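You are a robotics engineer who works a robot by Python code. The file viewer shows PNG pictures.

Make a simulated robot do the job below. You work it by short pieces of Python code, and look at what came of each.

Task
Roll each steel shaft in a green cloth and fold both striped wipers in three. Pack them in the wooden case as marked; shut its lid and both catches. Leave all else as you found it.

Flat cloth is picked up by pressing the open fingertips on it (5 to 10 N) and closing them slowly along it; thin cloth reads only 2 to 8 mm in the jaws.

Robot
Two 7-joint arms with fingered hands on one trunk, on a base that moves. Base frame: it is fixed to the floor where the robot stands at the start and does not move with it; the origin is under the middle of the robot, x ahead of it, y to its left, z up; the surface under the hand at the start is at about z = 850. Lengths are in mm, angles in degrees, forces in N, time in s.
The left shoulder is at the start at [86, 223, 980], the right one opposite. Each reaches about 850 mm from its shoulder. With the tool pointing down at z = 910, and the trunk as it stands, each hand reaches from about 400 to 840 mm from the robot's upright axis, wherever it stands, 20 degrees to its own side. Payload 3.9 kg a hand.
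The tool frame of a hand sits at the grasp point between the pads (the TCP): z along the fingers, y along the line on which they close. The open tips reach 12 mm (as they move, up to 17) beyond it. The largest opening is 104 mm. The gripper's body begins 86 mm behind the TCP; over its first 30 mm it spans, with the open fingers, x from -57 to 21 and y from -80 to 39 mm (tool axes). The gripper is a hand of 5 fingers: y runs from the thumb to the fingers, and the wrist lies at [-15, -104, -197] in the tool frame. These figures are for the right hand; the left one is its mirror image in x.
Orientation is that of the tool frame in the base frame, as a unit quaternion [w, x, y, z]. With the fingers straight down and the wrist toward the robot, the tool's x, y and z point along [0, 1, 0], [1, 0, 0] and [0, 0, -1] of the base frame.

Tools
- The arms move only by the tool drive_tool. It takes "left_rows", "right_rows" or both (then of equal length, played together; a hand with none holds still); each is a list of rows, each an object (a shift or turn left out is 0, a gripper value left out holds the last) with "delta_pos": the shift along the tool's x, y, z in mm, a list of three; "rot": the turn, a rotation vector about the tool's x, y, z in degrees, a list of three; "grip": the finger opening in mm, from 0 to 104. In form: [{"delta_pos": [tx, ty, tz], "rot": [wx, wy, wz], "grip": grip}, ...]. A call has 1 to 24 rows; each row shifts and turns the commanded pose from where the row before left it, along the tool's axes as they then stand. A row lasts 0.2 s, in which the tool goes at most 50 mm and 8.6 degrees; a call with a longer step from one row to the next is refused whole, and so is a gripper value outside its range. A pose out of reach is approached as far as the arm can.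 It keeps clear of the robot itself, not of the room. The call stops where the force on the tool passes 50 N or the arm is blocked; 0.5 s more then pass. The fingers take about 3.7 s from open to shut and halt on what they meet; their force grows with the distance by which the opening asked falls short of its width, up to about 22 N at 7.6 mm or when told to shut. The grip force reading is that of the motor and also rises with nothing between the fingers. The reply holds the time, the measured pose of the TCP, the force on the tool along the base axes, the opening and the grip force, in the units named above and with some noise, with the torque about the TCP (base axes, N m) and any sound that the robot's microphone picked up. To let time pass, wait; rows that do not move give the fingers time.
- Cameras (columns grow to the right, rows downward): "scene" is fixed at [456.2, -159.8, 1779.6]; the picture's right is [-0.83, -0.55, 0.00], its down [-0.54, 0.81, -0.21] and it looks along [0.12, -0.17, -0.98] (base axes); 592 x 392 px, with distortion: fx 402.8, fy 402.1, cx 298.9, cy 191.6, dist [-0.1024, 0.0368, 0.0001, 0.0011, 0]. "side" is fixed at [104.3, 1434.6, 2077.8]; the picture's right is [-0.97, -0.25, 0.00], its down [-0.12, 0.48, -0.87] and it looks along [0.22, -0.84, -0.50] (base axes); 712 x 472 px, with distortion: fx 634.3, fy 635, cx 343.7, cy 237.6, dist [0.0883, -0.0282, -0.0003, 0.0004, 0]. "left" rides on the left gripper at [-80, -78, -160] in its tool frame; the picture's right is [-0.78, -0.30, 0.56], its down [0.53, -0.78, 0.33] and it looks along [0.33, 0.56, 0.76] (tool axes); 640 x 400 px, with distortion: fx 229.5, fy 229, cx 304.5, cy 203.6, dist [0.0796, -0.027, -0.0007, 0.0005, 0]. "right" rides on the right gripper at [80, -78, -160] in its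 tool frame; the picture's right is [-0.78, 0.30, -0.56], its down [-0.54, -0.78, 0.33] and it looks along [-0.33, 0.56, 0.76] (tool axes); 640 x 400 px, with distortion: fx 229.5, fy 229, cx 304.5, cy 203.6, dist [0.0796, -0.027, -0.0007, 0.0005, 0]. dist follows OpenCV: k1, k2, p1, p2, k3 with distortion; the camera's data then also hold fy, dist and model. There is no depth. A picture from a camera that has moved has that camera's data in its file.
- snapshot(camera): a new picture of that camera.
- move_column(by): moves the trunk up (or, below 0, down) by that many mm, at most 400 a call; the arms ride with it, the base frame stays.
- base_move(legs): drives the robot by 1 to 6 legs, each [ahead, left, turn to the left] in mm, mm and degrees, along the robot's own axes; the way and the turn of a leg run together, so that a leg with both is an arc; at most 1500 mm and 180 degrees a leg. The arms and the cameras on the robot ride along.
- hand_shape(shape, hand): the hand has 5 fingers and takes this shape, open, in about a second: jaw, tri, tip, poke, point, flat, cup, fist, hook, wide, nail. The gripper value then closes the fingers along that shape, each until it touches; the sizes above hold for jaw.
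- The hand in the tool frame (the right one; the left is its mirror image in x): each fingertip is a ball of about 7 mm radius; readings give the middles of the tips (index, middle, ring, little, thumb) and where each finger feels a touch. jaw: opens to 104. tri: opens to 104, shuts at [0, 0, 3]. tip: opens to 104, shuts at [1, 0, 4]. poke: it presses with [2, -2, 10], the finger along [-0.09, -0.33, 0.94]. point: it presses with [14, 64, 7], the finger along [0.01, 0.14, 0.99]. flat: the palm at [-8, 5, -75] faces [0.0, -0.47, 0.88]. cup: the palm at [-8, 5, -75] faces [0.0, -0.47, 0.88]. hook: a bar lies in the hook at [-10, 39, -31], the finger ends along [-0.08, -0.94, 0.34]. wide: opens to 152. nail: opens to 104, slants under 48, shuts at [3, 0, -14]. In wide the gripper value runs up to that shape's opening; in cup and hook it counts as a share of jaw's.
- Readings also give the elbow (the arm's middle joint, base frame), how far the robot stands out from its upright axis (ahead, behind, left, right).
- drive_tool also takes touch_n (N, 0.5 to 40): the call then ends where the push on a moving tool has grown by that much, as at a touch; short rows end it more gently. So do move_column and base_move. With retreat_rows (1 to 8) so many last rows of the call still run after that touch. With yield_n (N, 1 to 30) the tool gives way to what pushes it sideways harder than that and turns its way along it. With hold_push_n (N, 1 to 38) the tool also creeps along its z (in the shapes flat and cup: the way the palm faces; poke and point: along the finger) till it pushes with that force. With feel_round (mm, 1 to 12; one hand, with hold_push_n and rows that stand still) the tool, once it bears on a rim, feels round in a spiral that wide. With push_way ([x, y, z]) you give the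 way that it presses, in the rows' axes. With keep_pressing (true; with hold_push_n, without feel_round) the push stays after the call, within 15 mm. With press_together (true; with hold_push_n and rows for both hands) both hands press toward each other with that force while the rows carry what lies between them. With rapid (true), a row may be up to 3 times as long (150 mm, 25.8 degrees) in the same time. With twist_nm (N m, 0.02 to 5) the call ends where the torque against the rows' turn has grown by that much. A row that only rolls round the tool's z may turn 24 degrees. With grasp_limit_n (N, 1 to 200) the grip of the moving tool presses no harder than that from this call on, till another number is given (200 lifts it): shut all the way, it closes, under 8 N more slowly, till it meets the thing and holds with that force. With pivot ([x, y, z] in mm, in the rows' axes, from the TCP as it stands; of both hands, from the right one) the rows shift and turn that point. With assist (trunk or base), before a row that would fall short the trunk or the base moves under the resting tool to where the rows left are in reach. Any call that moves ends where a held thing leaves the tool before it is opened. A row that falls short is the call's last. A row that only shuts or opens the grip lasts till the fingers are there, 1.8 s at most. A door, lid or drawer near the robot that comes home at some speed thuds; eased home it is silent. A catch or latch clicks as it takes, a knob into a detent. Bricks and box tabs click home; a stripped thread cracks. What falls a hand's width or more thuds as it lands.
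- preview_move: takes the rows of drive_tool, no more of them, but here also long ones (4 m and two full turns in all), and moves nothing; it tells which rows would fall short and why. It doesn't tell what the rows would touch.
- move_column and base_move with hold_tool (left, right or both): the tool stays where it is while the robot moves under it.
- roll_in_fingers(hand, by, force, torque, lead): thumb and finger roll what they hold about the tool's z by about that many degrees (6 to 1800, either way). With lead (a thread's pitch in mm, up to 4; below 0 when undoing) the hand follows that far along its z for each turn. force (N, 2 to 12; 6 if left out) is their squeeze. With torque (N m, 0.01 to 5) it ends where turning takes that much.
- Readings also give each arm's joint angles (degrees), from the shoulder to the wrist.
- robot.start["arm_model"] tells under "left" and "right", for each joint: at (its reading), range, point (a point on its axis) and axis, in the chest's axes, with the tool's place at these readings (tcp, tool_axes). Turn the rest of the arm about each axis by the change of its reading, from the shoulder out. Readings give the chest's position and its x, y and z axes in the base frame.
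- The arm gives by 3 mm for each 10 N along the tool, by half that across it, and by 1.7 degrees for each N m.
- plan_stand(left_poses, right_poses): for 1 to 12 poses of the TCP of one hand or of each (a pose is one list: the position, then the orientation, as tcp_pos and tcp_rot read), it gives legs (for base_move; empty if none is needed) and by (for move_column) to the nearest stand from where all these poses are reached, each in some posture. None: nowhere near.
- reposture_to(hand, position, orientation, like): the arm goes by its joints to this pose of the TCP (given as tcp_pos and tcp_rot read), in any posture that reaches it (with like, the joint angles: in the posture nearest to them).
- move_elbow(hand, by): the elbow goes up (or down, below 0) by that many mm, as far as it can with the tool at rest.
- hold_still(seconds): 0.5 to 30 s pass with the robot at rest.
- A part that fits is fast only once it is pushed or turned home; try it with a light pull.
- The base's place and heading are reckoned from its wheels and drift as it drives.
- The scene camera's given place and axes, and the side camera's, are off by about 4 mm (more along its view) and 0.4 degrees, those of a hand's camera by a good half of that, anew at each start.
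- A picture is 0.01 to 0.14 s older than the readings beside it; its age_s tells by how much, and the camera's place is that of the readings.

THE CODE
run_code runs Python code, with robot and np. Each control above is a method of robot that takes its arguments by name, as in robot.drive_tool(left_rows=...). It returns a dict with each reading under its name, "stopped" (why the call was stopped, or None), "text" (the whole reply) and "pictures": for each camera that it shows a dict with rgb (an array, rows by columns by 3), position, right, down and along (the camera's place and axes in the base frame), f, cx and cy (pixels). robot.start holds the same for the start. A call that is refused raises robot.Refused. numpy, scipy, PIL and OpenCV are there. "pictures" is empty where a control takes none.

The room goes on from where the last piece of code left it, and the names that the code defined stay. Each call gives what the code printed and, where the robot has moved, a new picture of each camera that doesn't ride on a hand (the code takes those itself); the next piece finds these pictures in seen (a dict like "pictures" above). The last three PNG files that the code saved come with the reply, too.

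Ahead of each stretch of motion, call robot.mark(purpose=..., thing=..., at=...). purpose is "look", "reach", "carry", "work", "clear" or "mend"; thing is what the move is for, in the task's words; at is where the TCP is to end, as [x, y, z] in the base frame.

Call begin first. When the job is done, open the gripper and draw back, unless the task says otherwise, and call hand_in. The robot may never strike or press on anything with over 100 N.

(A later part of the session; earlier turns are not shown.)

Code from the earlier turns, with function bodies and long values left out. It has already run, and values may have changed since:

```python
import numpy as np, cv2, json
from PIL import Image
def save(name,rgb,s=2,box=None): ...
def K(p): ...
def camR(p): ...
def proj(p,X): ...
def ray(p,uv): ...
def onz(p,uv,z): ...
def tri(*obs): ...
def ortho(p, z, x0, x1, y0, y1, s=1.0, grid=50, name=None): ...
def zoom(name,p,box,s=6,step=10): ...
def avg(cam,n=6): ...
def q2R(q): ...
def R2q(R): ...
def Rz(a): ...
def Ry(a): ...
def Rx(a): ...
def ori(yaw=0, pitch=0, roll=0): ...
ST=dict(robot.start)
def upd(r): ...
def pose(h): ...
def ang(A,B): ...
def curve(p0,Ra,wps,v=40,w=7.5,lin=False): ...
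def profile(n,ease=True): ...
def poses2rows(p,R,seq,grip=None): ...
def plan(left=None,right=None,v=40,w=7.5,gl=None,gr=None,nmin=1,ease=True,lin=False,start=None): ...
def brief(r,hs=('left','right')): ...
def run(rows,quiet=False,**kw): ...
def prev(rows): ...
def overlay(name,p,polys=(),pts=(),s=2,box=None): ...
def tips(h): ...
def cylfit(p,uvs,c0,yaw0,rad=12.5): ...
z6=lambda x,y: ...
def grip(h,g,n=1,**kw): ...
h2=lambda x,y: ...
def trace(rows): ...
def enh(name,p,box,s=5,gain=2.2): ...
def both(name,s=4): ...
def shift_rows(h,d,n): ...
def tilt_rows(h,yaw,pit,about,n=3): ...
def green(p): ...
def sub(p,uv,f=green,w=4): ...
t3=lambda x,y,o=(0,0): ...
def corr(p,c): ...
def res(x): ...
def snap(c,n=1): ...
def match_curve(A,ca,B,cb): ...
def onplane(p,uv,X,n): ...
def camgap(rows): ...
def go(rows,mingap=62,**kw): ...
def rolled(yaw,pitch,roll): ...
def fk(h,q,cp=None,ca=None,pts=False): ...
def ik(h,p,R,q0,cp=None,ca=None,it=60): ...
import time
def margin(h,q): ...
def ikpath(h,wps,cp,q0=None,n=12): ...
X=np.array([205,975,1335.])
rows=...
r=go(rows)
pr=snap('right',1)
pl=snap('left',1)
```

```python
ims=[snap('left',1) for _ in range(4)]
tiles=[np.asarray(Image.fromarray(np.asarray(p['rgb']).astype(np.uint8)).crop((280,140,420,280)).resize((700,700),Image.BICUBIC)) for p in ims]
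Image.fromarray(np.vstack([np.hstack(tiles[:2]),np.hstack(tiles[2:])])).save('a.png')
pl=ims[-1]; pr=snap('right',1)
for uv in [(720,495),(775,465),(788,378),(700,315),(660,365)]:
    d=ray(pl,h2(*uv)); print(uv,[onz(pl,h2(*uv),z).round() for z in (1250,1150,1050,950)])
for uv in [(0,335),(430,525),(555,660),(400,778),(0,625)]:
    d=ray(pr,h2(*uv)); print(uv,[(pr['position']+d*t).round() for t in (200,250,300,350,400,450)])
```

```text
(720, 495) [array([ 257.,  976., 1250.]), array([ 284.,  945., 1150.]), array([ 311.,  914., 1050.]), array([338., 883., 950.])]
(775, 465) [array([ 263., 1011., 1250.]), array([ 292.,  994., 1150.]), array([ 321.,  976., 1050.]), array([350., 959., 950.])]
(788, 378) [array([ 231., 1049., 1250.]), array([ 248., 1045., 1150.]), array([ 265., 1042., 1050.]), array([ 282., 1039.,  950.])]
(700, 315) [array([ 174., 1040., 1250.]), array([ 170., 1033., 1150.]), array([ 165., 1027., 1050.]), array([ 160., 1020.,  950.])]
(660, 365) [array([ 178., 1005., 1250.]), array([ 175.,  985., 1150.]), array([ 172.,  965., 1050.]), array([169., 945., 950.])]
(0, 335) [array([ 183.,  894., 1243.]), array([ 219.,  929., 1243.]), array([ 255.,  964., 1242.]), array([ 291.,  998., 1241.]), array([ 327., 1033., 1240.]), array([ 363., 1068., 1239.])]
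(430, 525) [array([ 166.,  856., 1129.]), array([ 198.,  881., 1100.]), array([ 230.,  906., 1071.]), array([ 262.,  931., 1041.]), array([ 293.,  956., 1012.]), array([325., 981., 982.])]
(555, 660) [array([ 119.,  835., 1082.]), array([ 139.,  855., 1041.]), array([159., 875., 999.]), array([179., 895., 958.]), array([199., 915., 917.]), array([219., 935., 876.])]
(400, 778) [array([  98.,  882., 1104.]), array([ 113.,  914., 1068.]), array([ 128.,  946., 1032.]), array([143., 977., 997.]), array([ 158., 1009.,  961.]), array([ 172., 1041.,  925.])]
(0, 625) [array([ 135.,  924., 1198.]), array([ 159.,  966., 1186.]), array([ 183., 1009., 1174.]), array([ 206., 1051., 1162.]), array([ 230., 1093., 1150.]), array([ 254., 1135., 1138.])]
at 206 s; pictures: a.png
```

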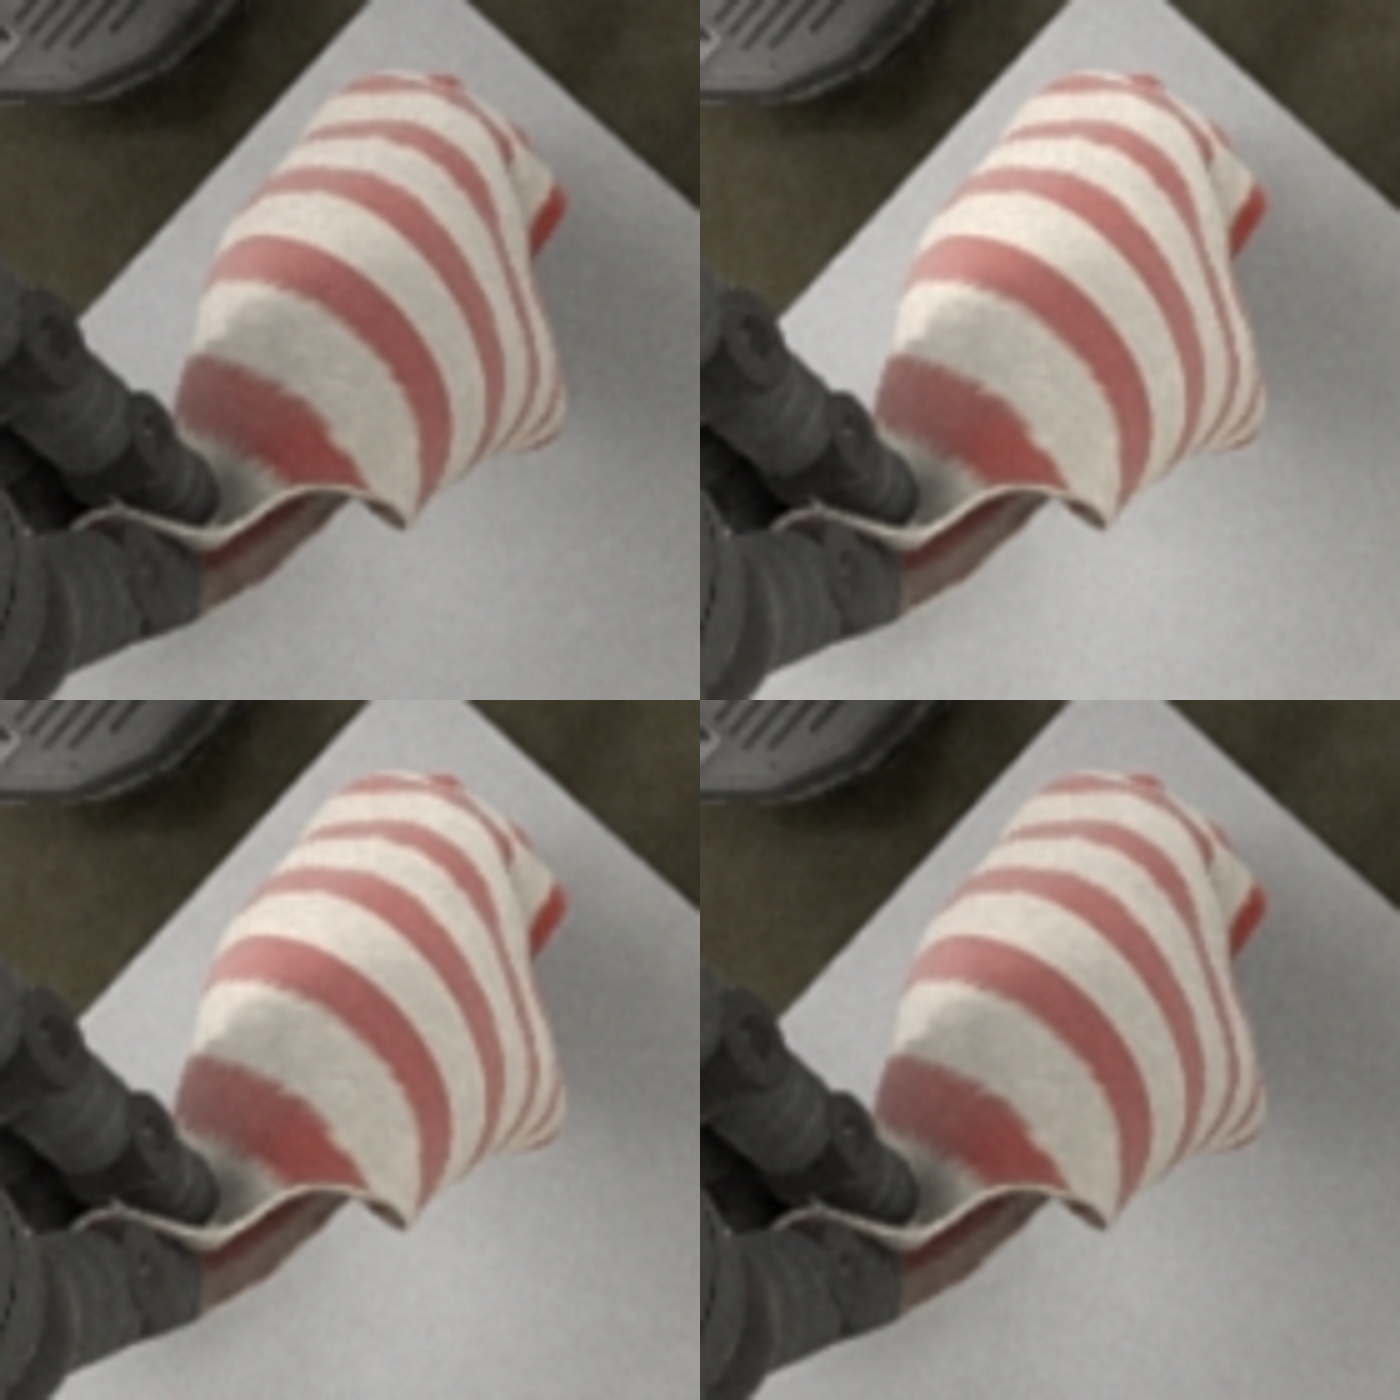

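```python
rows=plan(left=[((205,975,1335),ori(140,-37,0))],right=[((275,820,1130),ori(-5,0,65))],w=5,v=30)
robot.mark(purpose='reach',thing='second corner of red wiper',at=[275,820,1130])
r=go(rows)
time.sleep(2.5)
pr=snap('right',1); pl=snap('left',1); save('a.png',pl['rgb'],2); save('b.png',pr['rgb'],2)
```

```text
t 207.9 stopped: None base [-297.7, 900.0, -0.3] trunk [-358.0, 33.0]
  left [205.3, 975.3, 1335.2] ypr [140.2 -36.9   0. ] F [0.0, -0.4, -0.2] T [0.08, 0.01, 0.04] w 0.0 gf 11.0 j [ 135.   14. -110.   61.  -48.  105.    5.] el [-49.0, 1181.0, 1467.0]
  right [275.3, 819.4, 1130.7] ypr [-4.9 -0.1 64.9] F [-0.1, 0.3, 0.7] T [-0.14, 0.06, -0.12] w 42.3 gf 0.1 j [ 105.   48. -118.   99.   45.   -3.  128.] el [-56.0, 446.0, 1295.0]
   | left joints allow a turn about the tool's z of: [180.0, -170.0]
   | right joints allow a turn about the tool's z of: [20.0, -130.0]
at 209 s; pictures: scene, side, a.png, b.png
```

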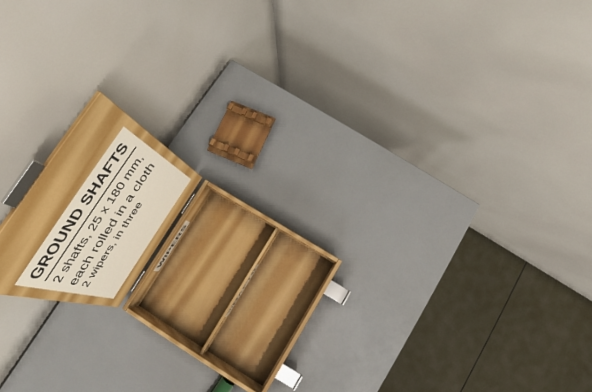

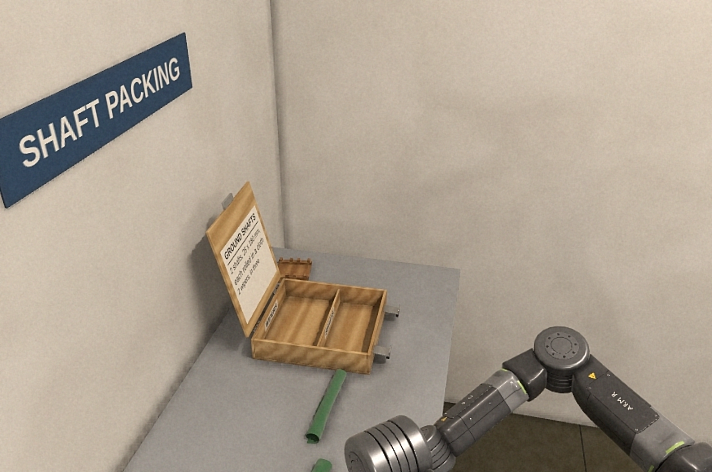

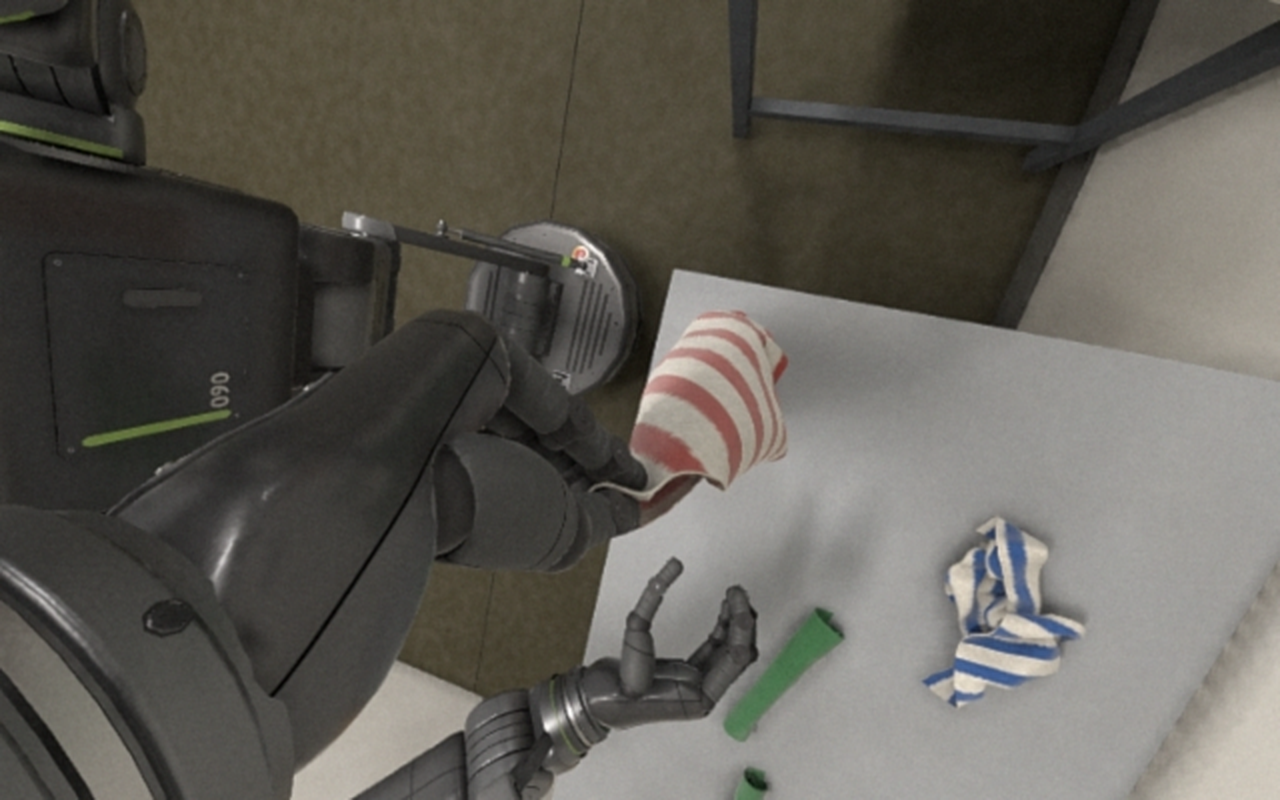

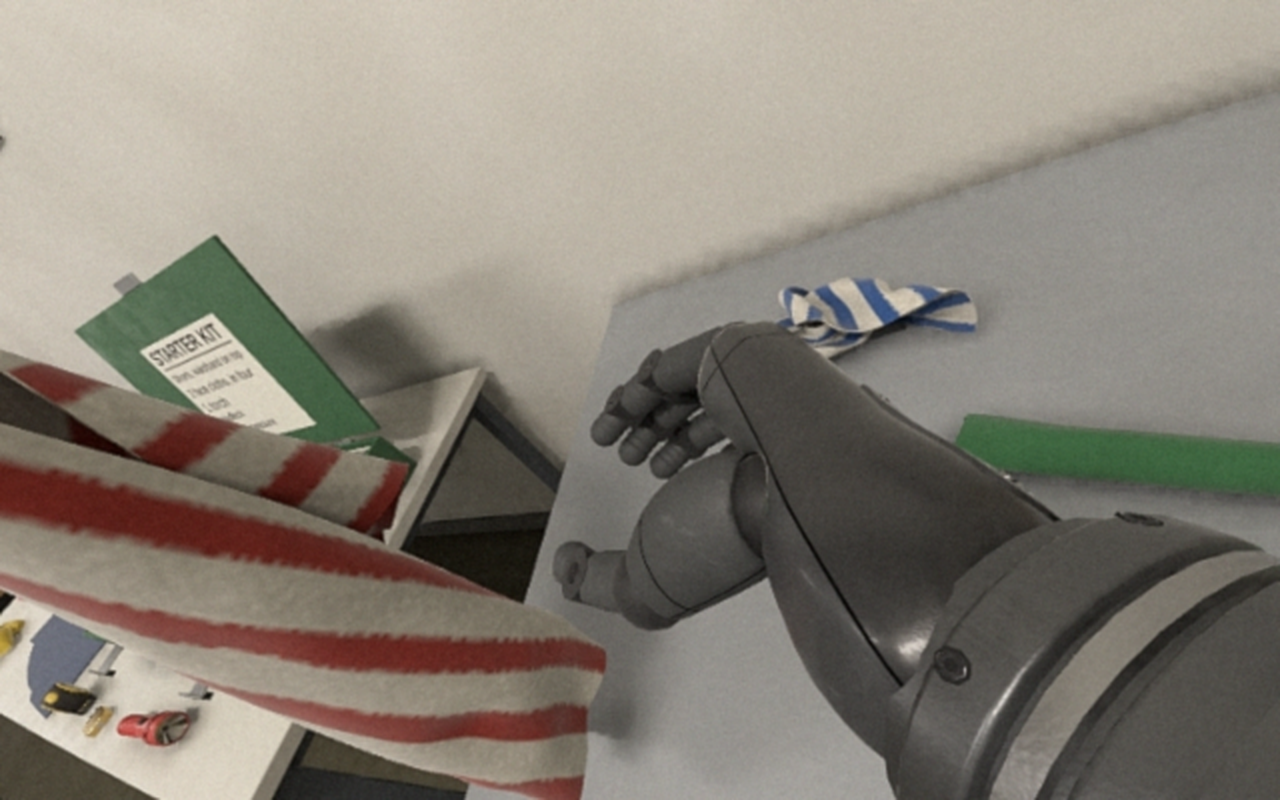

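```python
time.sleep(2.5)
pr=snap('right',3); pl=snap('left',3)
enh('a.png',pl,(280,140,420,280),7,1.0); enh('b.png',pr,(0,160,320,400),4,1.5)
print(tri((pl,h2(787,455)),(pr,h2(408,465))))
print(tri((pl,h2(724,490)),(pr,h2(40,365))))
print(pr['position'],pl['position'])
for uv in [(10,372),(135,455),(355,527),(408,465),(0,425),(250,490),(450,572),(604,650),(585,790)]:
    d=ray(pr,h2(*uv)); print(uv,[(pr['position']+d*t).round() for t in (150,200,250,300,350,400)])
```

```text
(array([ 298.2,  954.9, 1134.9]), array([0.6, 0.6]))
(array([ 252.2,  960.7, 1267.1]), array([1.9, 1.9]))
[ 185.78277688  713.6754488  1270.81046623] [ 230.11989059 1054.49222063 1508.74861323]
(10, 372) [array([ 222.,  859., 1271.]), array([ 234.,  908., 1271.]), array([ 247.,  956., 1271.]), array([ 259., 1005., 1271.]), array([ 271., 1053., 1271.]), array([ 283., 1102., 1271.])]
(135, 455) [array([ 219.,  858., 1247.]), array([ 230.,  906., 1239.]), array([ 241.,  954., 1231.]), array([ 252., 1002., 1223.]), array([ 263., 1050., 1215.]), array([ 274., 1098., 1207.])]
(355, 527) [array([ 223.,  842., 1203.]), array([ 236.,  885., 1180.]), array([ 248.,  927., 1157.]), array([ 260.,  970., 1134.]), array([ 273., 1013., 1112.]), array([ 285., 1056., 1089.])]
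(408, 465) [array([ 242.,  835., 1203.]), array([ 261.,  875., 1180.]), array([ 280.,  915., 1157.]), array([ 299.,  956., 1135.]), array([ 318.,  996., 1112.]), array([ 337., 1036., 1089.])]
(0, 425) [array([ 214.,  861., 1265.]), array([ 223.,  910., 1263.]), array([ 232.,  959., 1262.]), array([ 242., 1008., 1260.]), array([ 251., 1057., 1258.]), array([ 260., 1106., 1256.])]
(250, 490) [array([ 222.,  852., 1226.]), array([ 234.,  898., 1211.]), array([ 246.,  944., 1196.]), array([ 258.,  991., 1181.]), array([ 270., 1037., 1166.]), array([ 282., 1083., 1151.])]
(450, 572) [array([ 221.,  827., 1179.]), array([ 232.,  864., 1148.]), array([ 244.,  902., 1117.]), array([ 256.,  940., 1086.]), array([ 267.,  978., 1056.]), array([ 279., 1015., 1025.])]
(604, 650) [array([ 213.,  791., 1145.]), array([ 222.,  817., 1103.]), array([ 231.,  843., 1062.]), array([ 240.,  869., 1020.]), array([249., 894., 978.]), array([258., 920., 936.])]
(585, 790) [array([ 183.,  790., 1142.]), array([ 182.,  816., 1099.]), array([ 182.,  842., 1056.]), array([ 181.,  867., 1013.]), array([180., 893., 970.]), array([179., 918., 927.])]
at 209 s; pictures: a.png, b.png
```

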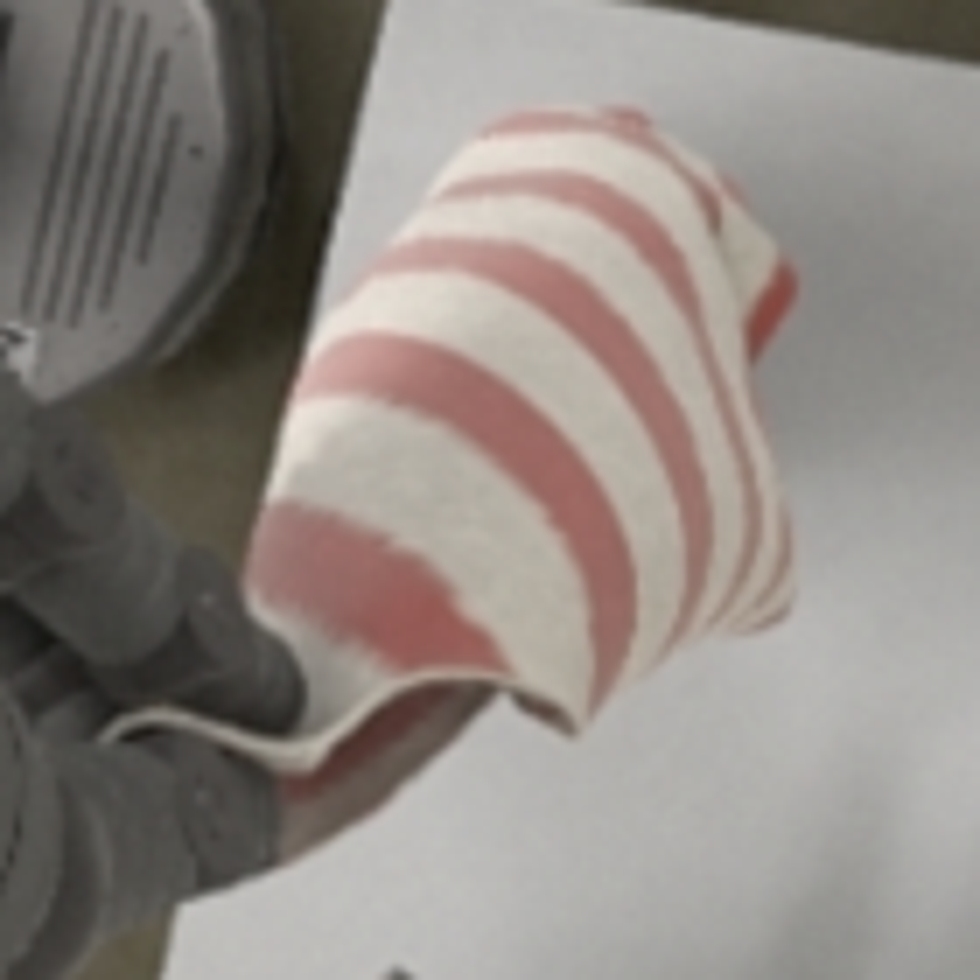

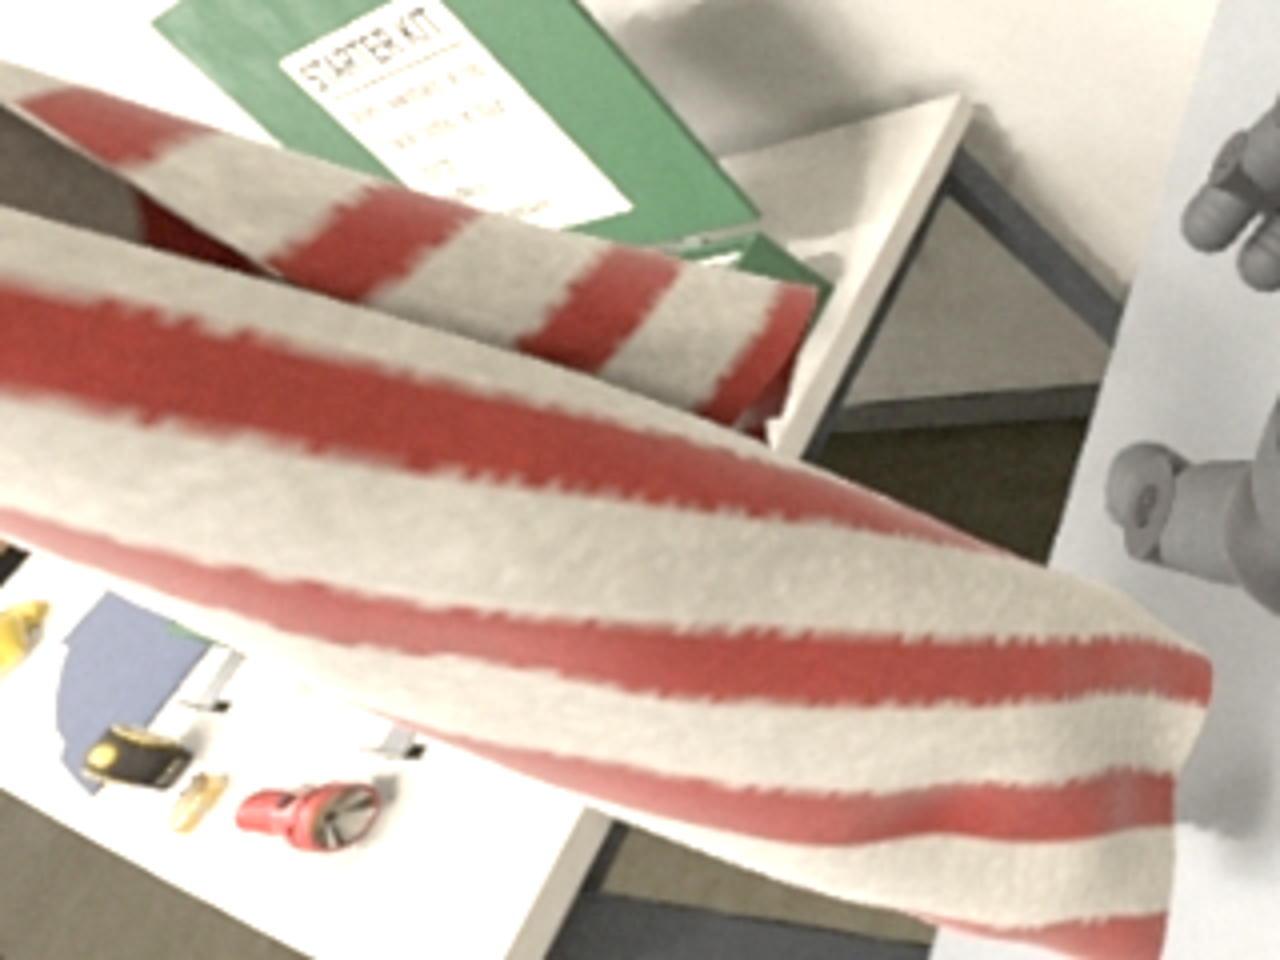

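```python
c4=lambda x,y:(x/4-.5,160+y/4-.5)
pts=[(20,103),(130,168),(272,270),(135,108),(420,195),(640,252),(795,288)]
polys=[[pr['position']+ray(pr,c4(*p))*t for t in (200,330)] for p in pts]
marks=[pr['position']+ray(pr,c4(*p))*t for p in pts for t in (225,250,275,300)]
overlay('a.png',pl,polys,marks,s=9,box=(280,170,420,290))
print(tips('left'))
l7=lambda x,y:(280+x/7-.5,140+y/7-.5)
pts=[(310,760),(400,680),(510,690),(575,738),(505,690),(285,860),(500,700)]
polys=[[onz(pl,l7(*p),z) for z in (1330,1100)] for p in pts]
overlay('b.png',pr,polys,[onz(pl,l7(*p),z) for p in pts for z in (1275,1250,1200,1150)],s=4,box=(0,160,320,400))
```

```text
[[ 210.79144337  980.09172103 1330.67744992]
 [ 200.23977456  965.45230274 1330.14856683]
 [ 187.98745862  953.27755113 1333.95595143]
 [ 171.65558156  947.89911523 1343.89336654]
 [ 211.43410748  968.35725088 1336.83124494]]
at 209 s; pictures: a.png, b.png
```

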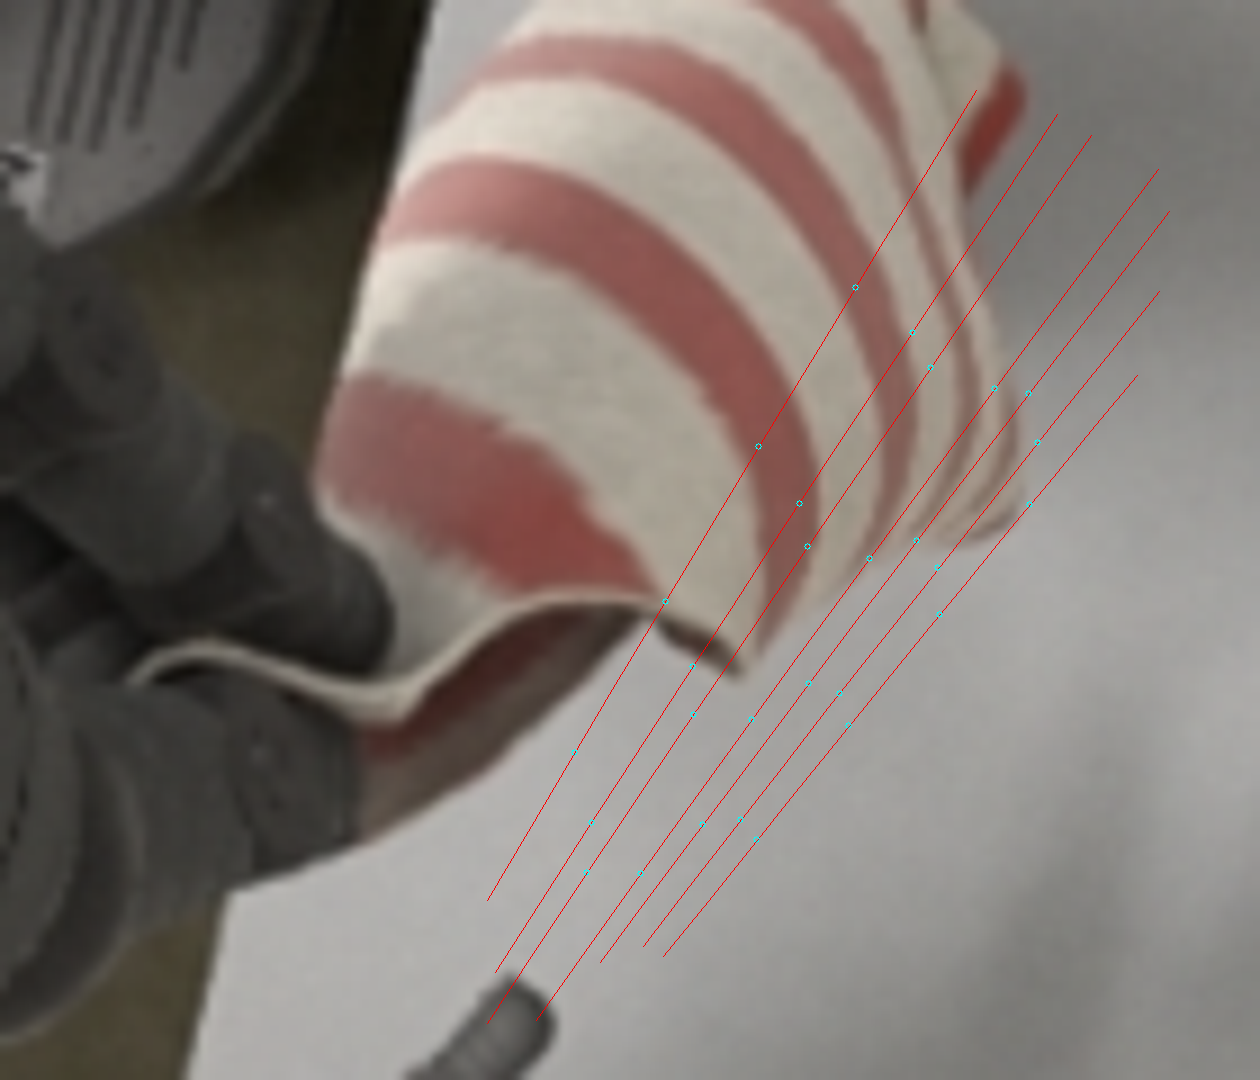

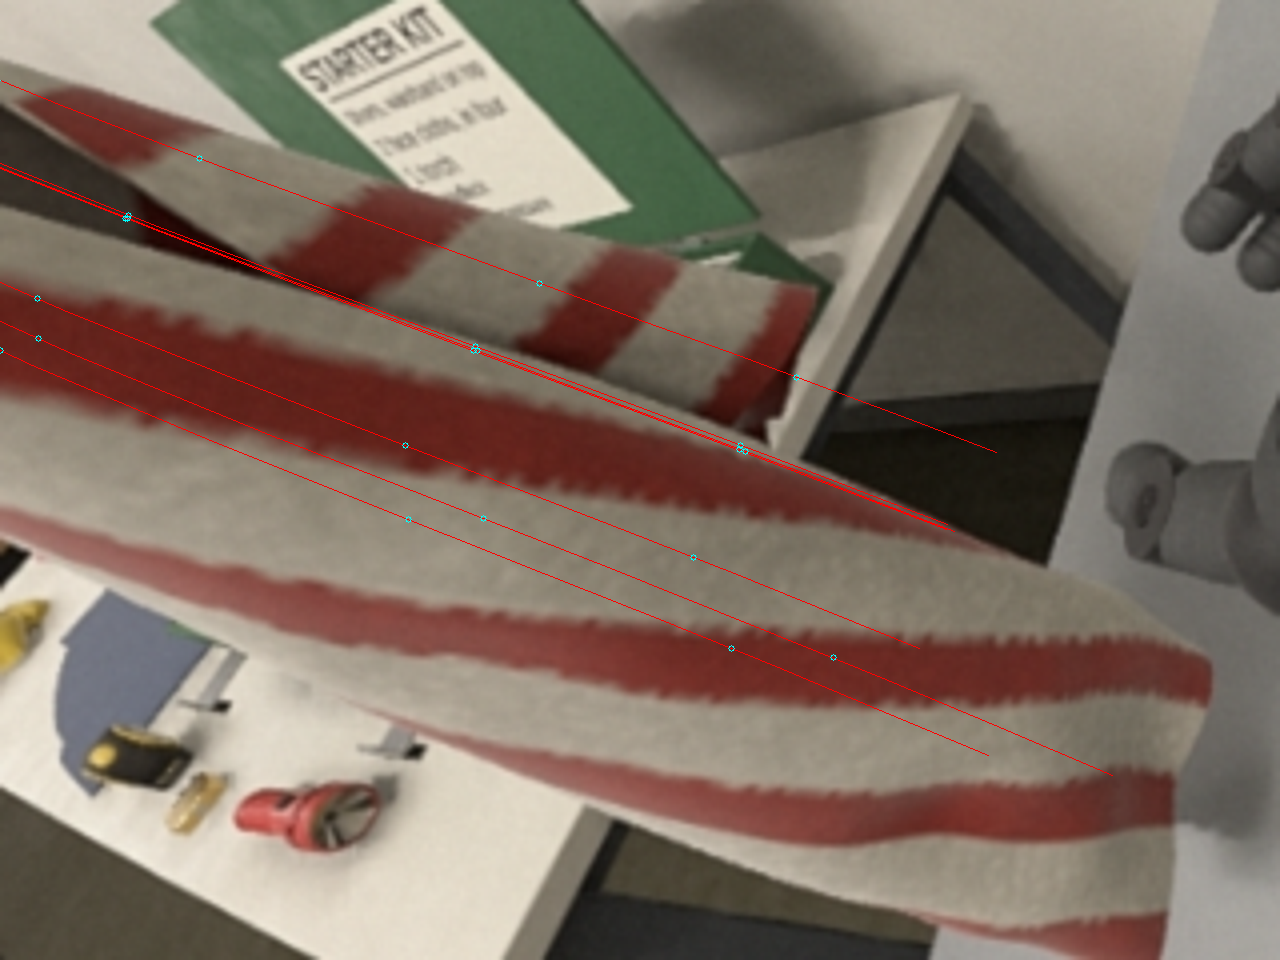

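```python
E0,res=tri((pl,l7(575,738)),(pr,c4(20,103))); print(E0,res)
for uv in [(545,712),(510,690),(455,678),(400,683),(355,715),(310,760)]:
    print(uv,[(onz(pl,l7(*uv),z).round().tolist(),round(float(np.linalg.norm(onz(pl,l7(*uv),z)-E0)))) for z in (1335,1320,1305,1290,1275)])
print('C flap')
for uv in [(285,860),(390,790),(470,720)]:
    print(uv,[onz(pl,l7(*uv),z).round().tolist() for z in (1320,1300,1280,1250,1200,1150)])
p0=pose('right')
for yaw in (10,20):
  rows=plan(right=[((262,905,1285),ori(yaw,0,88))],gr=24); print(min(camgap(rows))); prev(rows)
  print(ikpath('right',[((262,905,1285),ori(yaw,0,88)),((300,950,1150),ori(yaw,0,80))],None))
```

```text
[ 249.3  962.7 1271. ] [1. 1.]
(545, 712) [([241.0, 989.0, 1335.0], 70), ([242.0, 983.0, 1320.0], 54), ([243.0, 978.0, 1305.0], 38), ([244.0, 972.0, 1290.0], 22), ([245.0, 966.0, 1275.0], 7)]
(510, 690) [([237.0, 990.0, 1335.0], 71), ([237.0, 985.0, 1320.0], 55), ([238.0, 979.0, 1305.0], 39), ([238.0, 973.0, 1290.0], 24), ([239.0, 968.0, 1275.0], 12)]
(455, 678) [([231.0, 989.0, 1335.0], 72), ([231.0, 984.0, 1320.0], 57), ([231.0, 978.0, 1305.0], 42), ([231.0, 973.0, 1290.0], 28), ([231.0, 967.0, 1275.0], 19)]
(400, 683) [([225.0, 987.0, 1335.0], 73), ([225.0, 981.0, 1320.0], 58), ([224.0, 975.0, 1305.0], 44), ([224.0, 969.0, 1290.0], 33), ([223.0, 963.0, 1275.0], 26)]
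(355, 715) [([221.0, 981.0, 1335.0], 72), ([220.0, 975.0, 1320.0], 58), ([220.0, 969.0, 1305.0], 45), ([219.0, 962.0, 1290.0], 36), ([218.0, 956.0, 1275.0], 32)]
(310, 760) [([218.0, 974.0, 1335.0], 72), ([217.0, 967.0, 1320.0], 59), ([216.0, 960.0, 1305.0], 48), ([215.0, 953.0, 1290.0], 41), ([213.0, 946.0, 1275.0], 40)]
C flap
(285, 860) [[217.0, 953.0, 1320.0], [216.0, 942.0, 1300.0], [214.0, 931.0, 1280.0], [212.0, 915.0, 1250.0], [209.0, 888.0, 1200.0], [205.0, 861.0, 1150.0]]
(390, 790) [[227.0, 967.0, 1320.0], [227.0, 958.0, 1300.0], [227.0, 948.0, 1280.0], [226.0, 934.0, 1250.0], [225.0, 911.0, 1200.0], [225.0, 888.0, 1150.0]]
(470, 720) [[234.0, 979.0, 1320.0], [234.0, 971.0, 1300.0], [235.0, 963.0, 1280.0], [235.0, 951.0, 1250.0], [236.0, 931.0, 1200.0], [237.0, 911.0, 1150.0]]
351
7 rows: every row is in reach
right fingertips at the last pose, as now bent (base frame): [[289.0, 915.0, 1291.0], [289.0, 914.0, 1274.0], [290.0, 910.0, 1258.0], [295.0, 898.0, 1242.0], [231.0, 903.0, 1285.0]]
(array([  98.,   25., -118.,   75.,   51.,   22.,  133.]), np.float64(1.0), array([  17.,  552., 1277.]))
356
7 rows: every row is in reach
right fingertips at the last pose, as now bent (base frame): [[287.0, 919.0, 1291.0], [287.0, 919.0, 1274.0], [289.0, 915.0, 1258.0], [296.0, 904.0, 1242.0], [232.0, 898.0, 1285.0]]
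(array([ 101.,   18., -129.,   62.,   46.,   41.,  144.]), np.float64(1.0), array([  28.,  589., 1290.]))
at 209 s; pictures: scene, side
```

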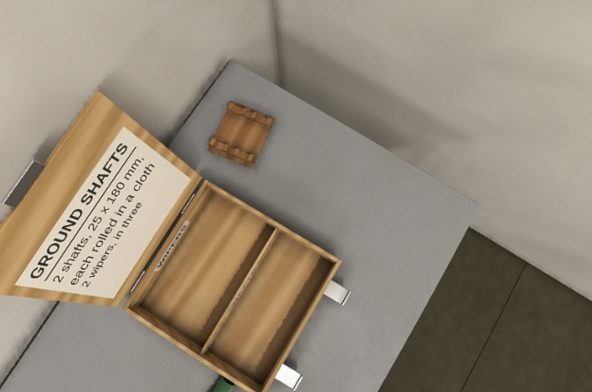

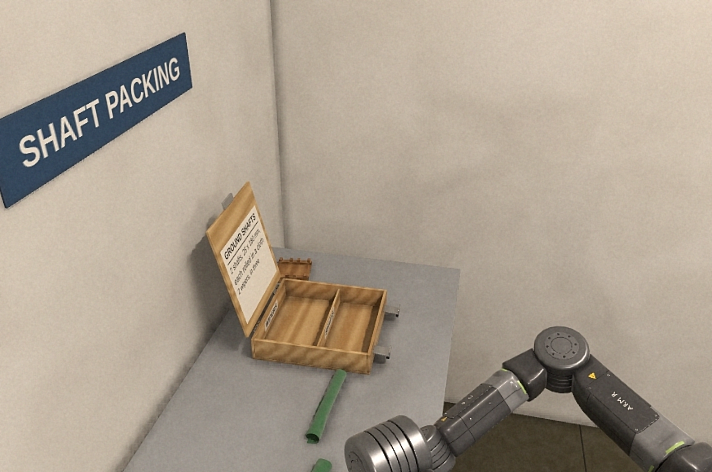

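```python
rows=plan(right=[((266,918,1275),ori(18,0,85))],gr=20,v=35)
robot.mark(purpose='reach',thing='short edge of red wiper',at=[266,918,1275])
r=go(rows)
pr=snap('right',3); pl=snap('left',3)
enh('a.png',pl,(260,150,460,350),5,1.1); enh('b.png',pr,(100,100,420,380),4,1.5); print(tips('right'))
```

```text
t 211.1 stopped: None base [-297.7, 900.0, -0.3] trunk [-358.0, 33.0]
  right [264.6, 918.6, 1275.1] ypr [17.9  0.1 85.2] F [0.0, 0.2, 0.7] T [-0.15, 0.05, -0.09] w 17.9 gf 0.1 j [ 116.   29. -128.   80.   49.   35.  150.] el [-15.0, 532.0, 1363.0]
   | right joints allow a turn about the tool's z of: [10.0, -90.0]
[[ 279.64761842  928.28905997 1281.0566179 ]
 [ 279.37299795  926.59410395 1263.92355899]
 [ 282.51868862  922.7552778  1248.25518179]
 [ 287.897303    909.37540813 1232.19624051]
 [ 247.52930343  915.82401783 1274.86496494]]
at 212 s; pictures: scene, side, a.png, b.png
```

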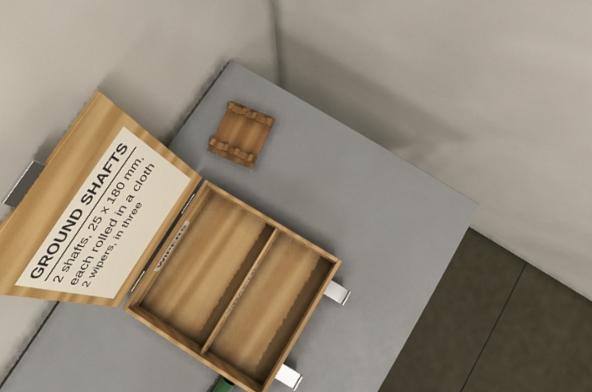

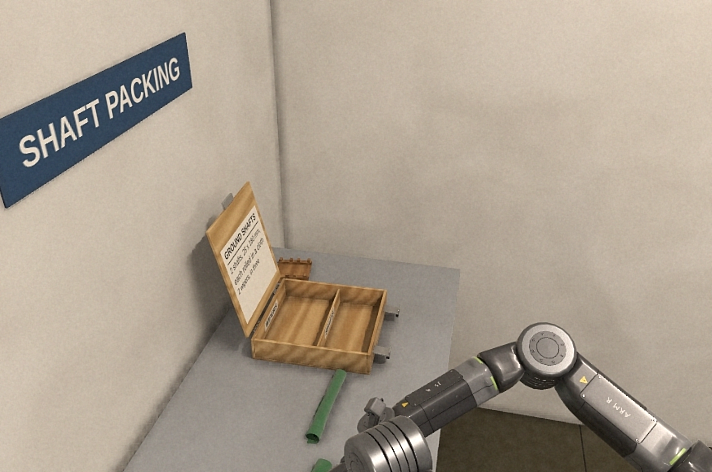

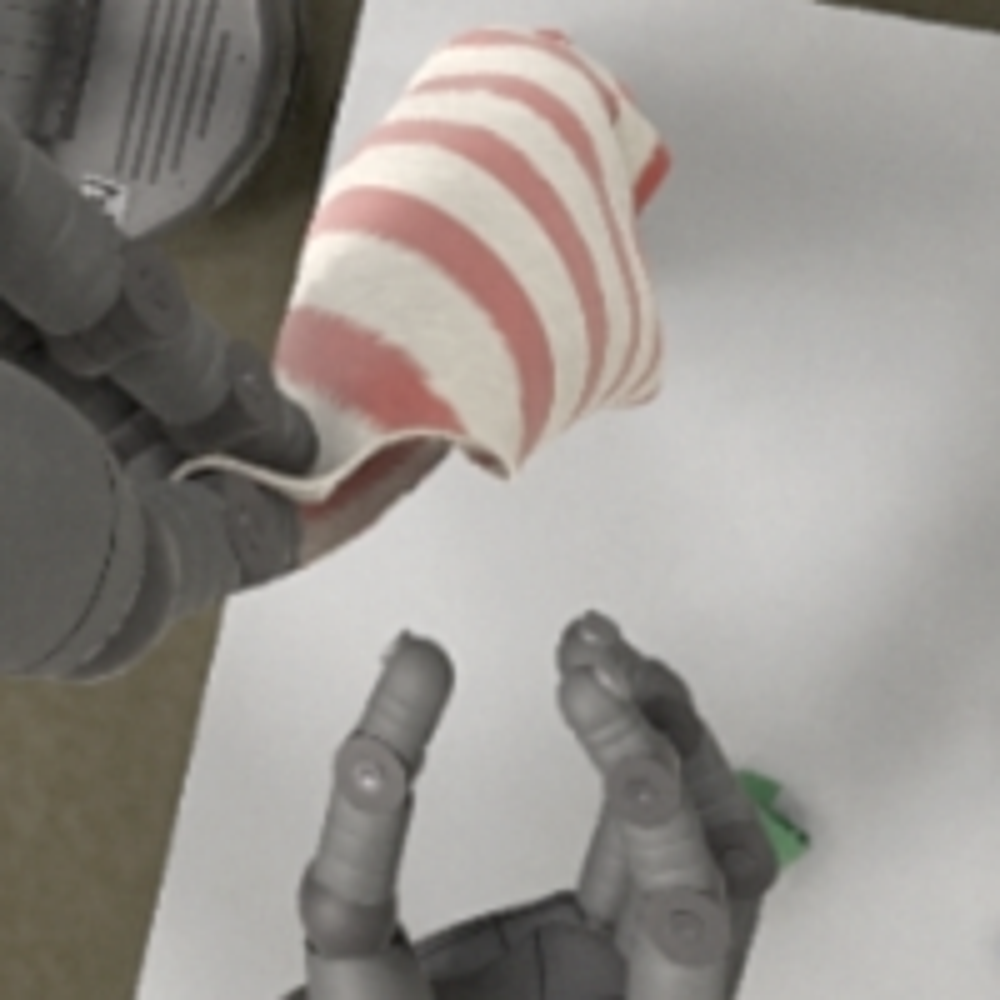

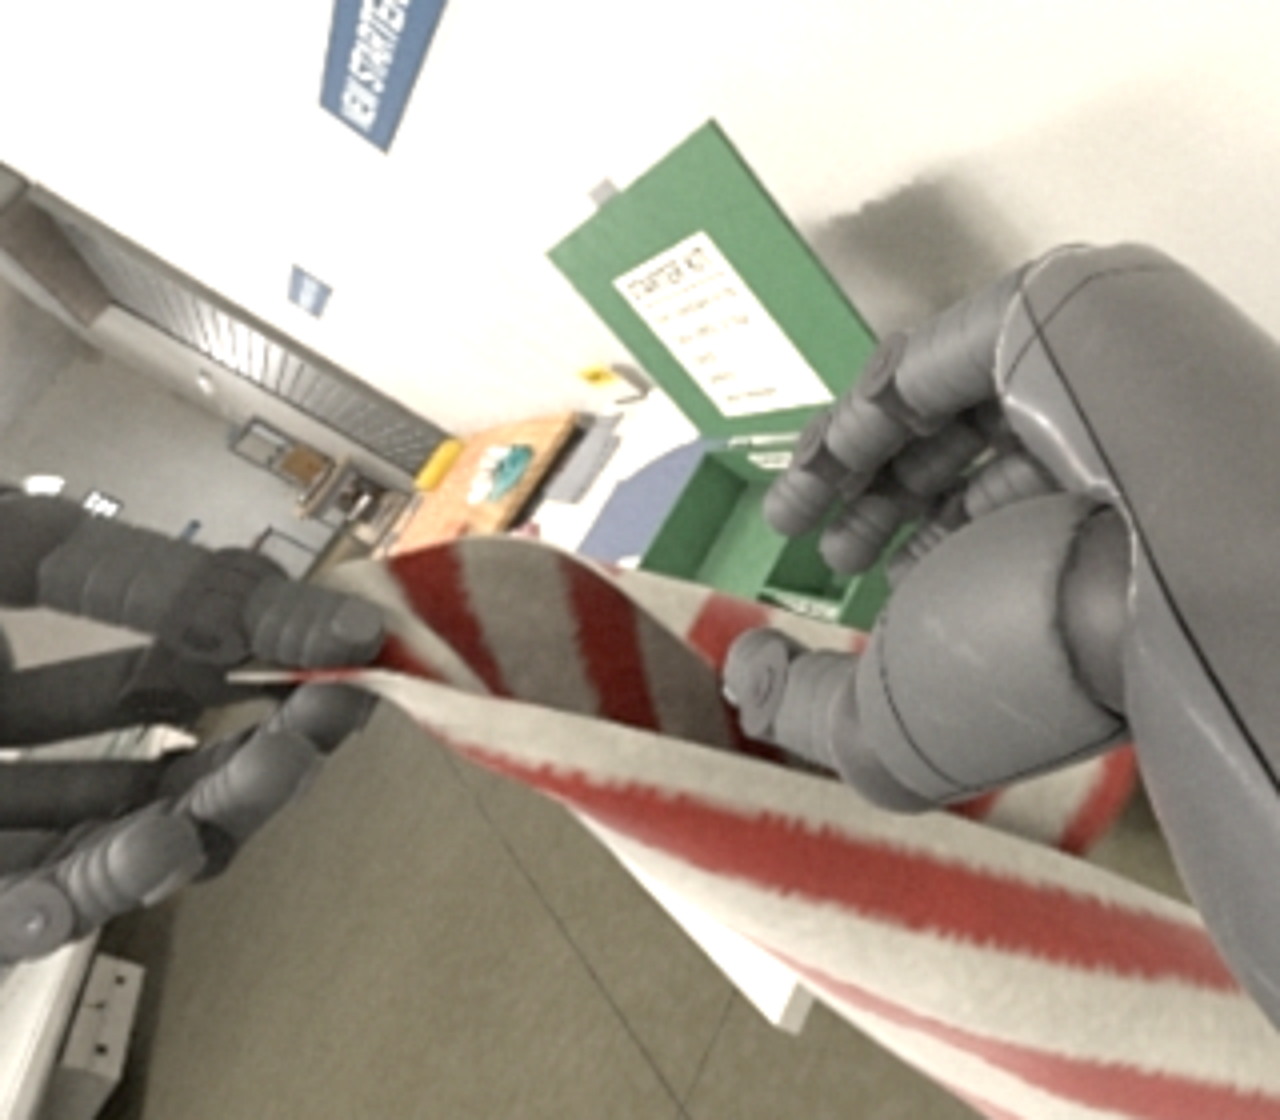

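```python
l5=lambda x,y:(260+x/5-.5,150+y/5-.5); r4=lambda x,y:(100+x/4-.5,100+y/4-.5)
for a,b in [((385,437),(560,553)),((462,433),(615,585)),((512,475),(688,640))]:
    print(tri((pl,l5(*a)),(pr,r4(*b))))
for uv in [(500,698),(600,715),(700,742),(840,778)]:
    d=ray(pr,r4(*uv)); print('C',uv,[(pr['position']+d*t).round().tolist() for t in (215,230,245,260)])
print(pr['position'])
cand=[(232,960,1280),(236,975,1275),(238,965,1270),(240,985,1270)]
overlay('b.png',pr,[],cand,s=4,box=(100,100,420,380)); overlay('a.png',pl,[],cand+list(tips('right')),s=5,box=(260,150,460,350))
```

```text
(array([ 236.7,  975.6, 1305.8]), array([12.6, 12.6]))
(array([ 243.5,  975.3, 1289. ]), array([5.9, 5.9]))
(array([ 248.6,  963.3, 1269.8]), array([2., 2.]))
C (500, 698) [[217.0, 952.0, 1306.0], [216.0, 966.0, 1301.0], [214.0, 981.0, 1297.0], [213.0, 995.0, 1293.0]]
C (600, 715) [[223.0, 946.0, 1287.0], [222.0, 960.0, 1281.0], [221.0, 974.0, 1275.0], [221.0, 988.0, 1270.0]]
C (700, 742) [[229.0, 937.0, 1267.0], [228.0, 950.0, 1260.0], [227.0, 964.0, 1253.0], [227.0, 977.0, 1246.0]]
C (840, 778) [[237.0, 921.0, 1241.0], [237.0, 933.0, 1232.0], [237.0, 946.0, 1223.0], [237.0, 958.0, 1215.0]]
[ 237.27096206  747.17995267 1367.22593664]
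at 212 s; pictures: b.png, a.png
```

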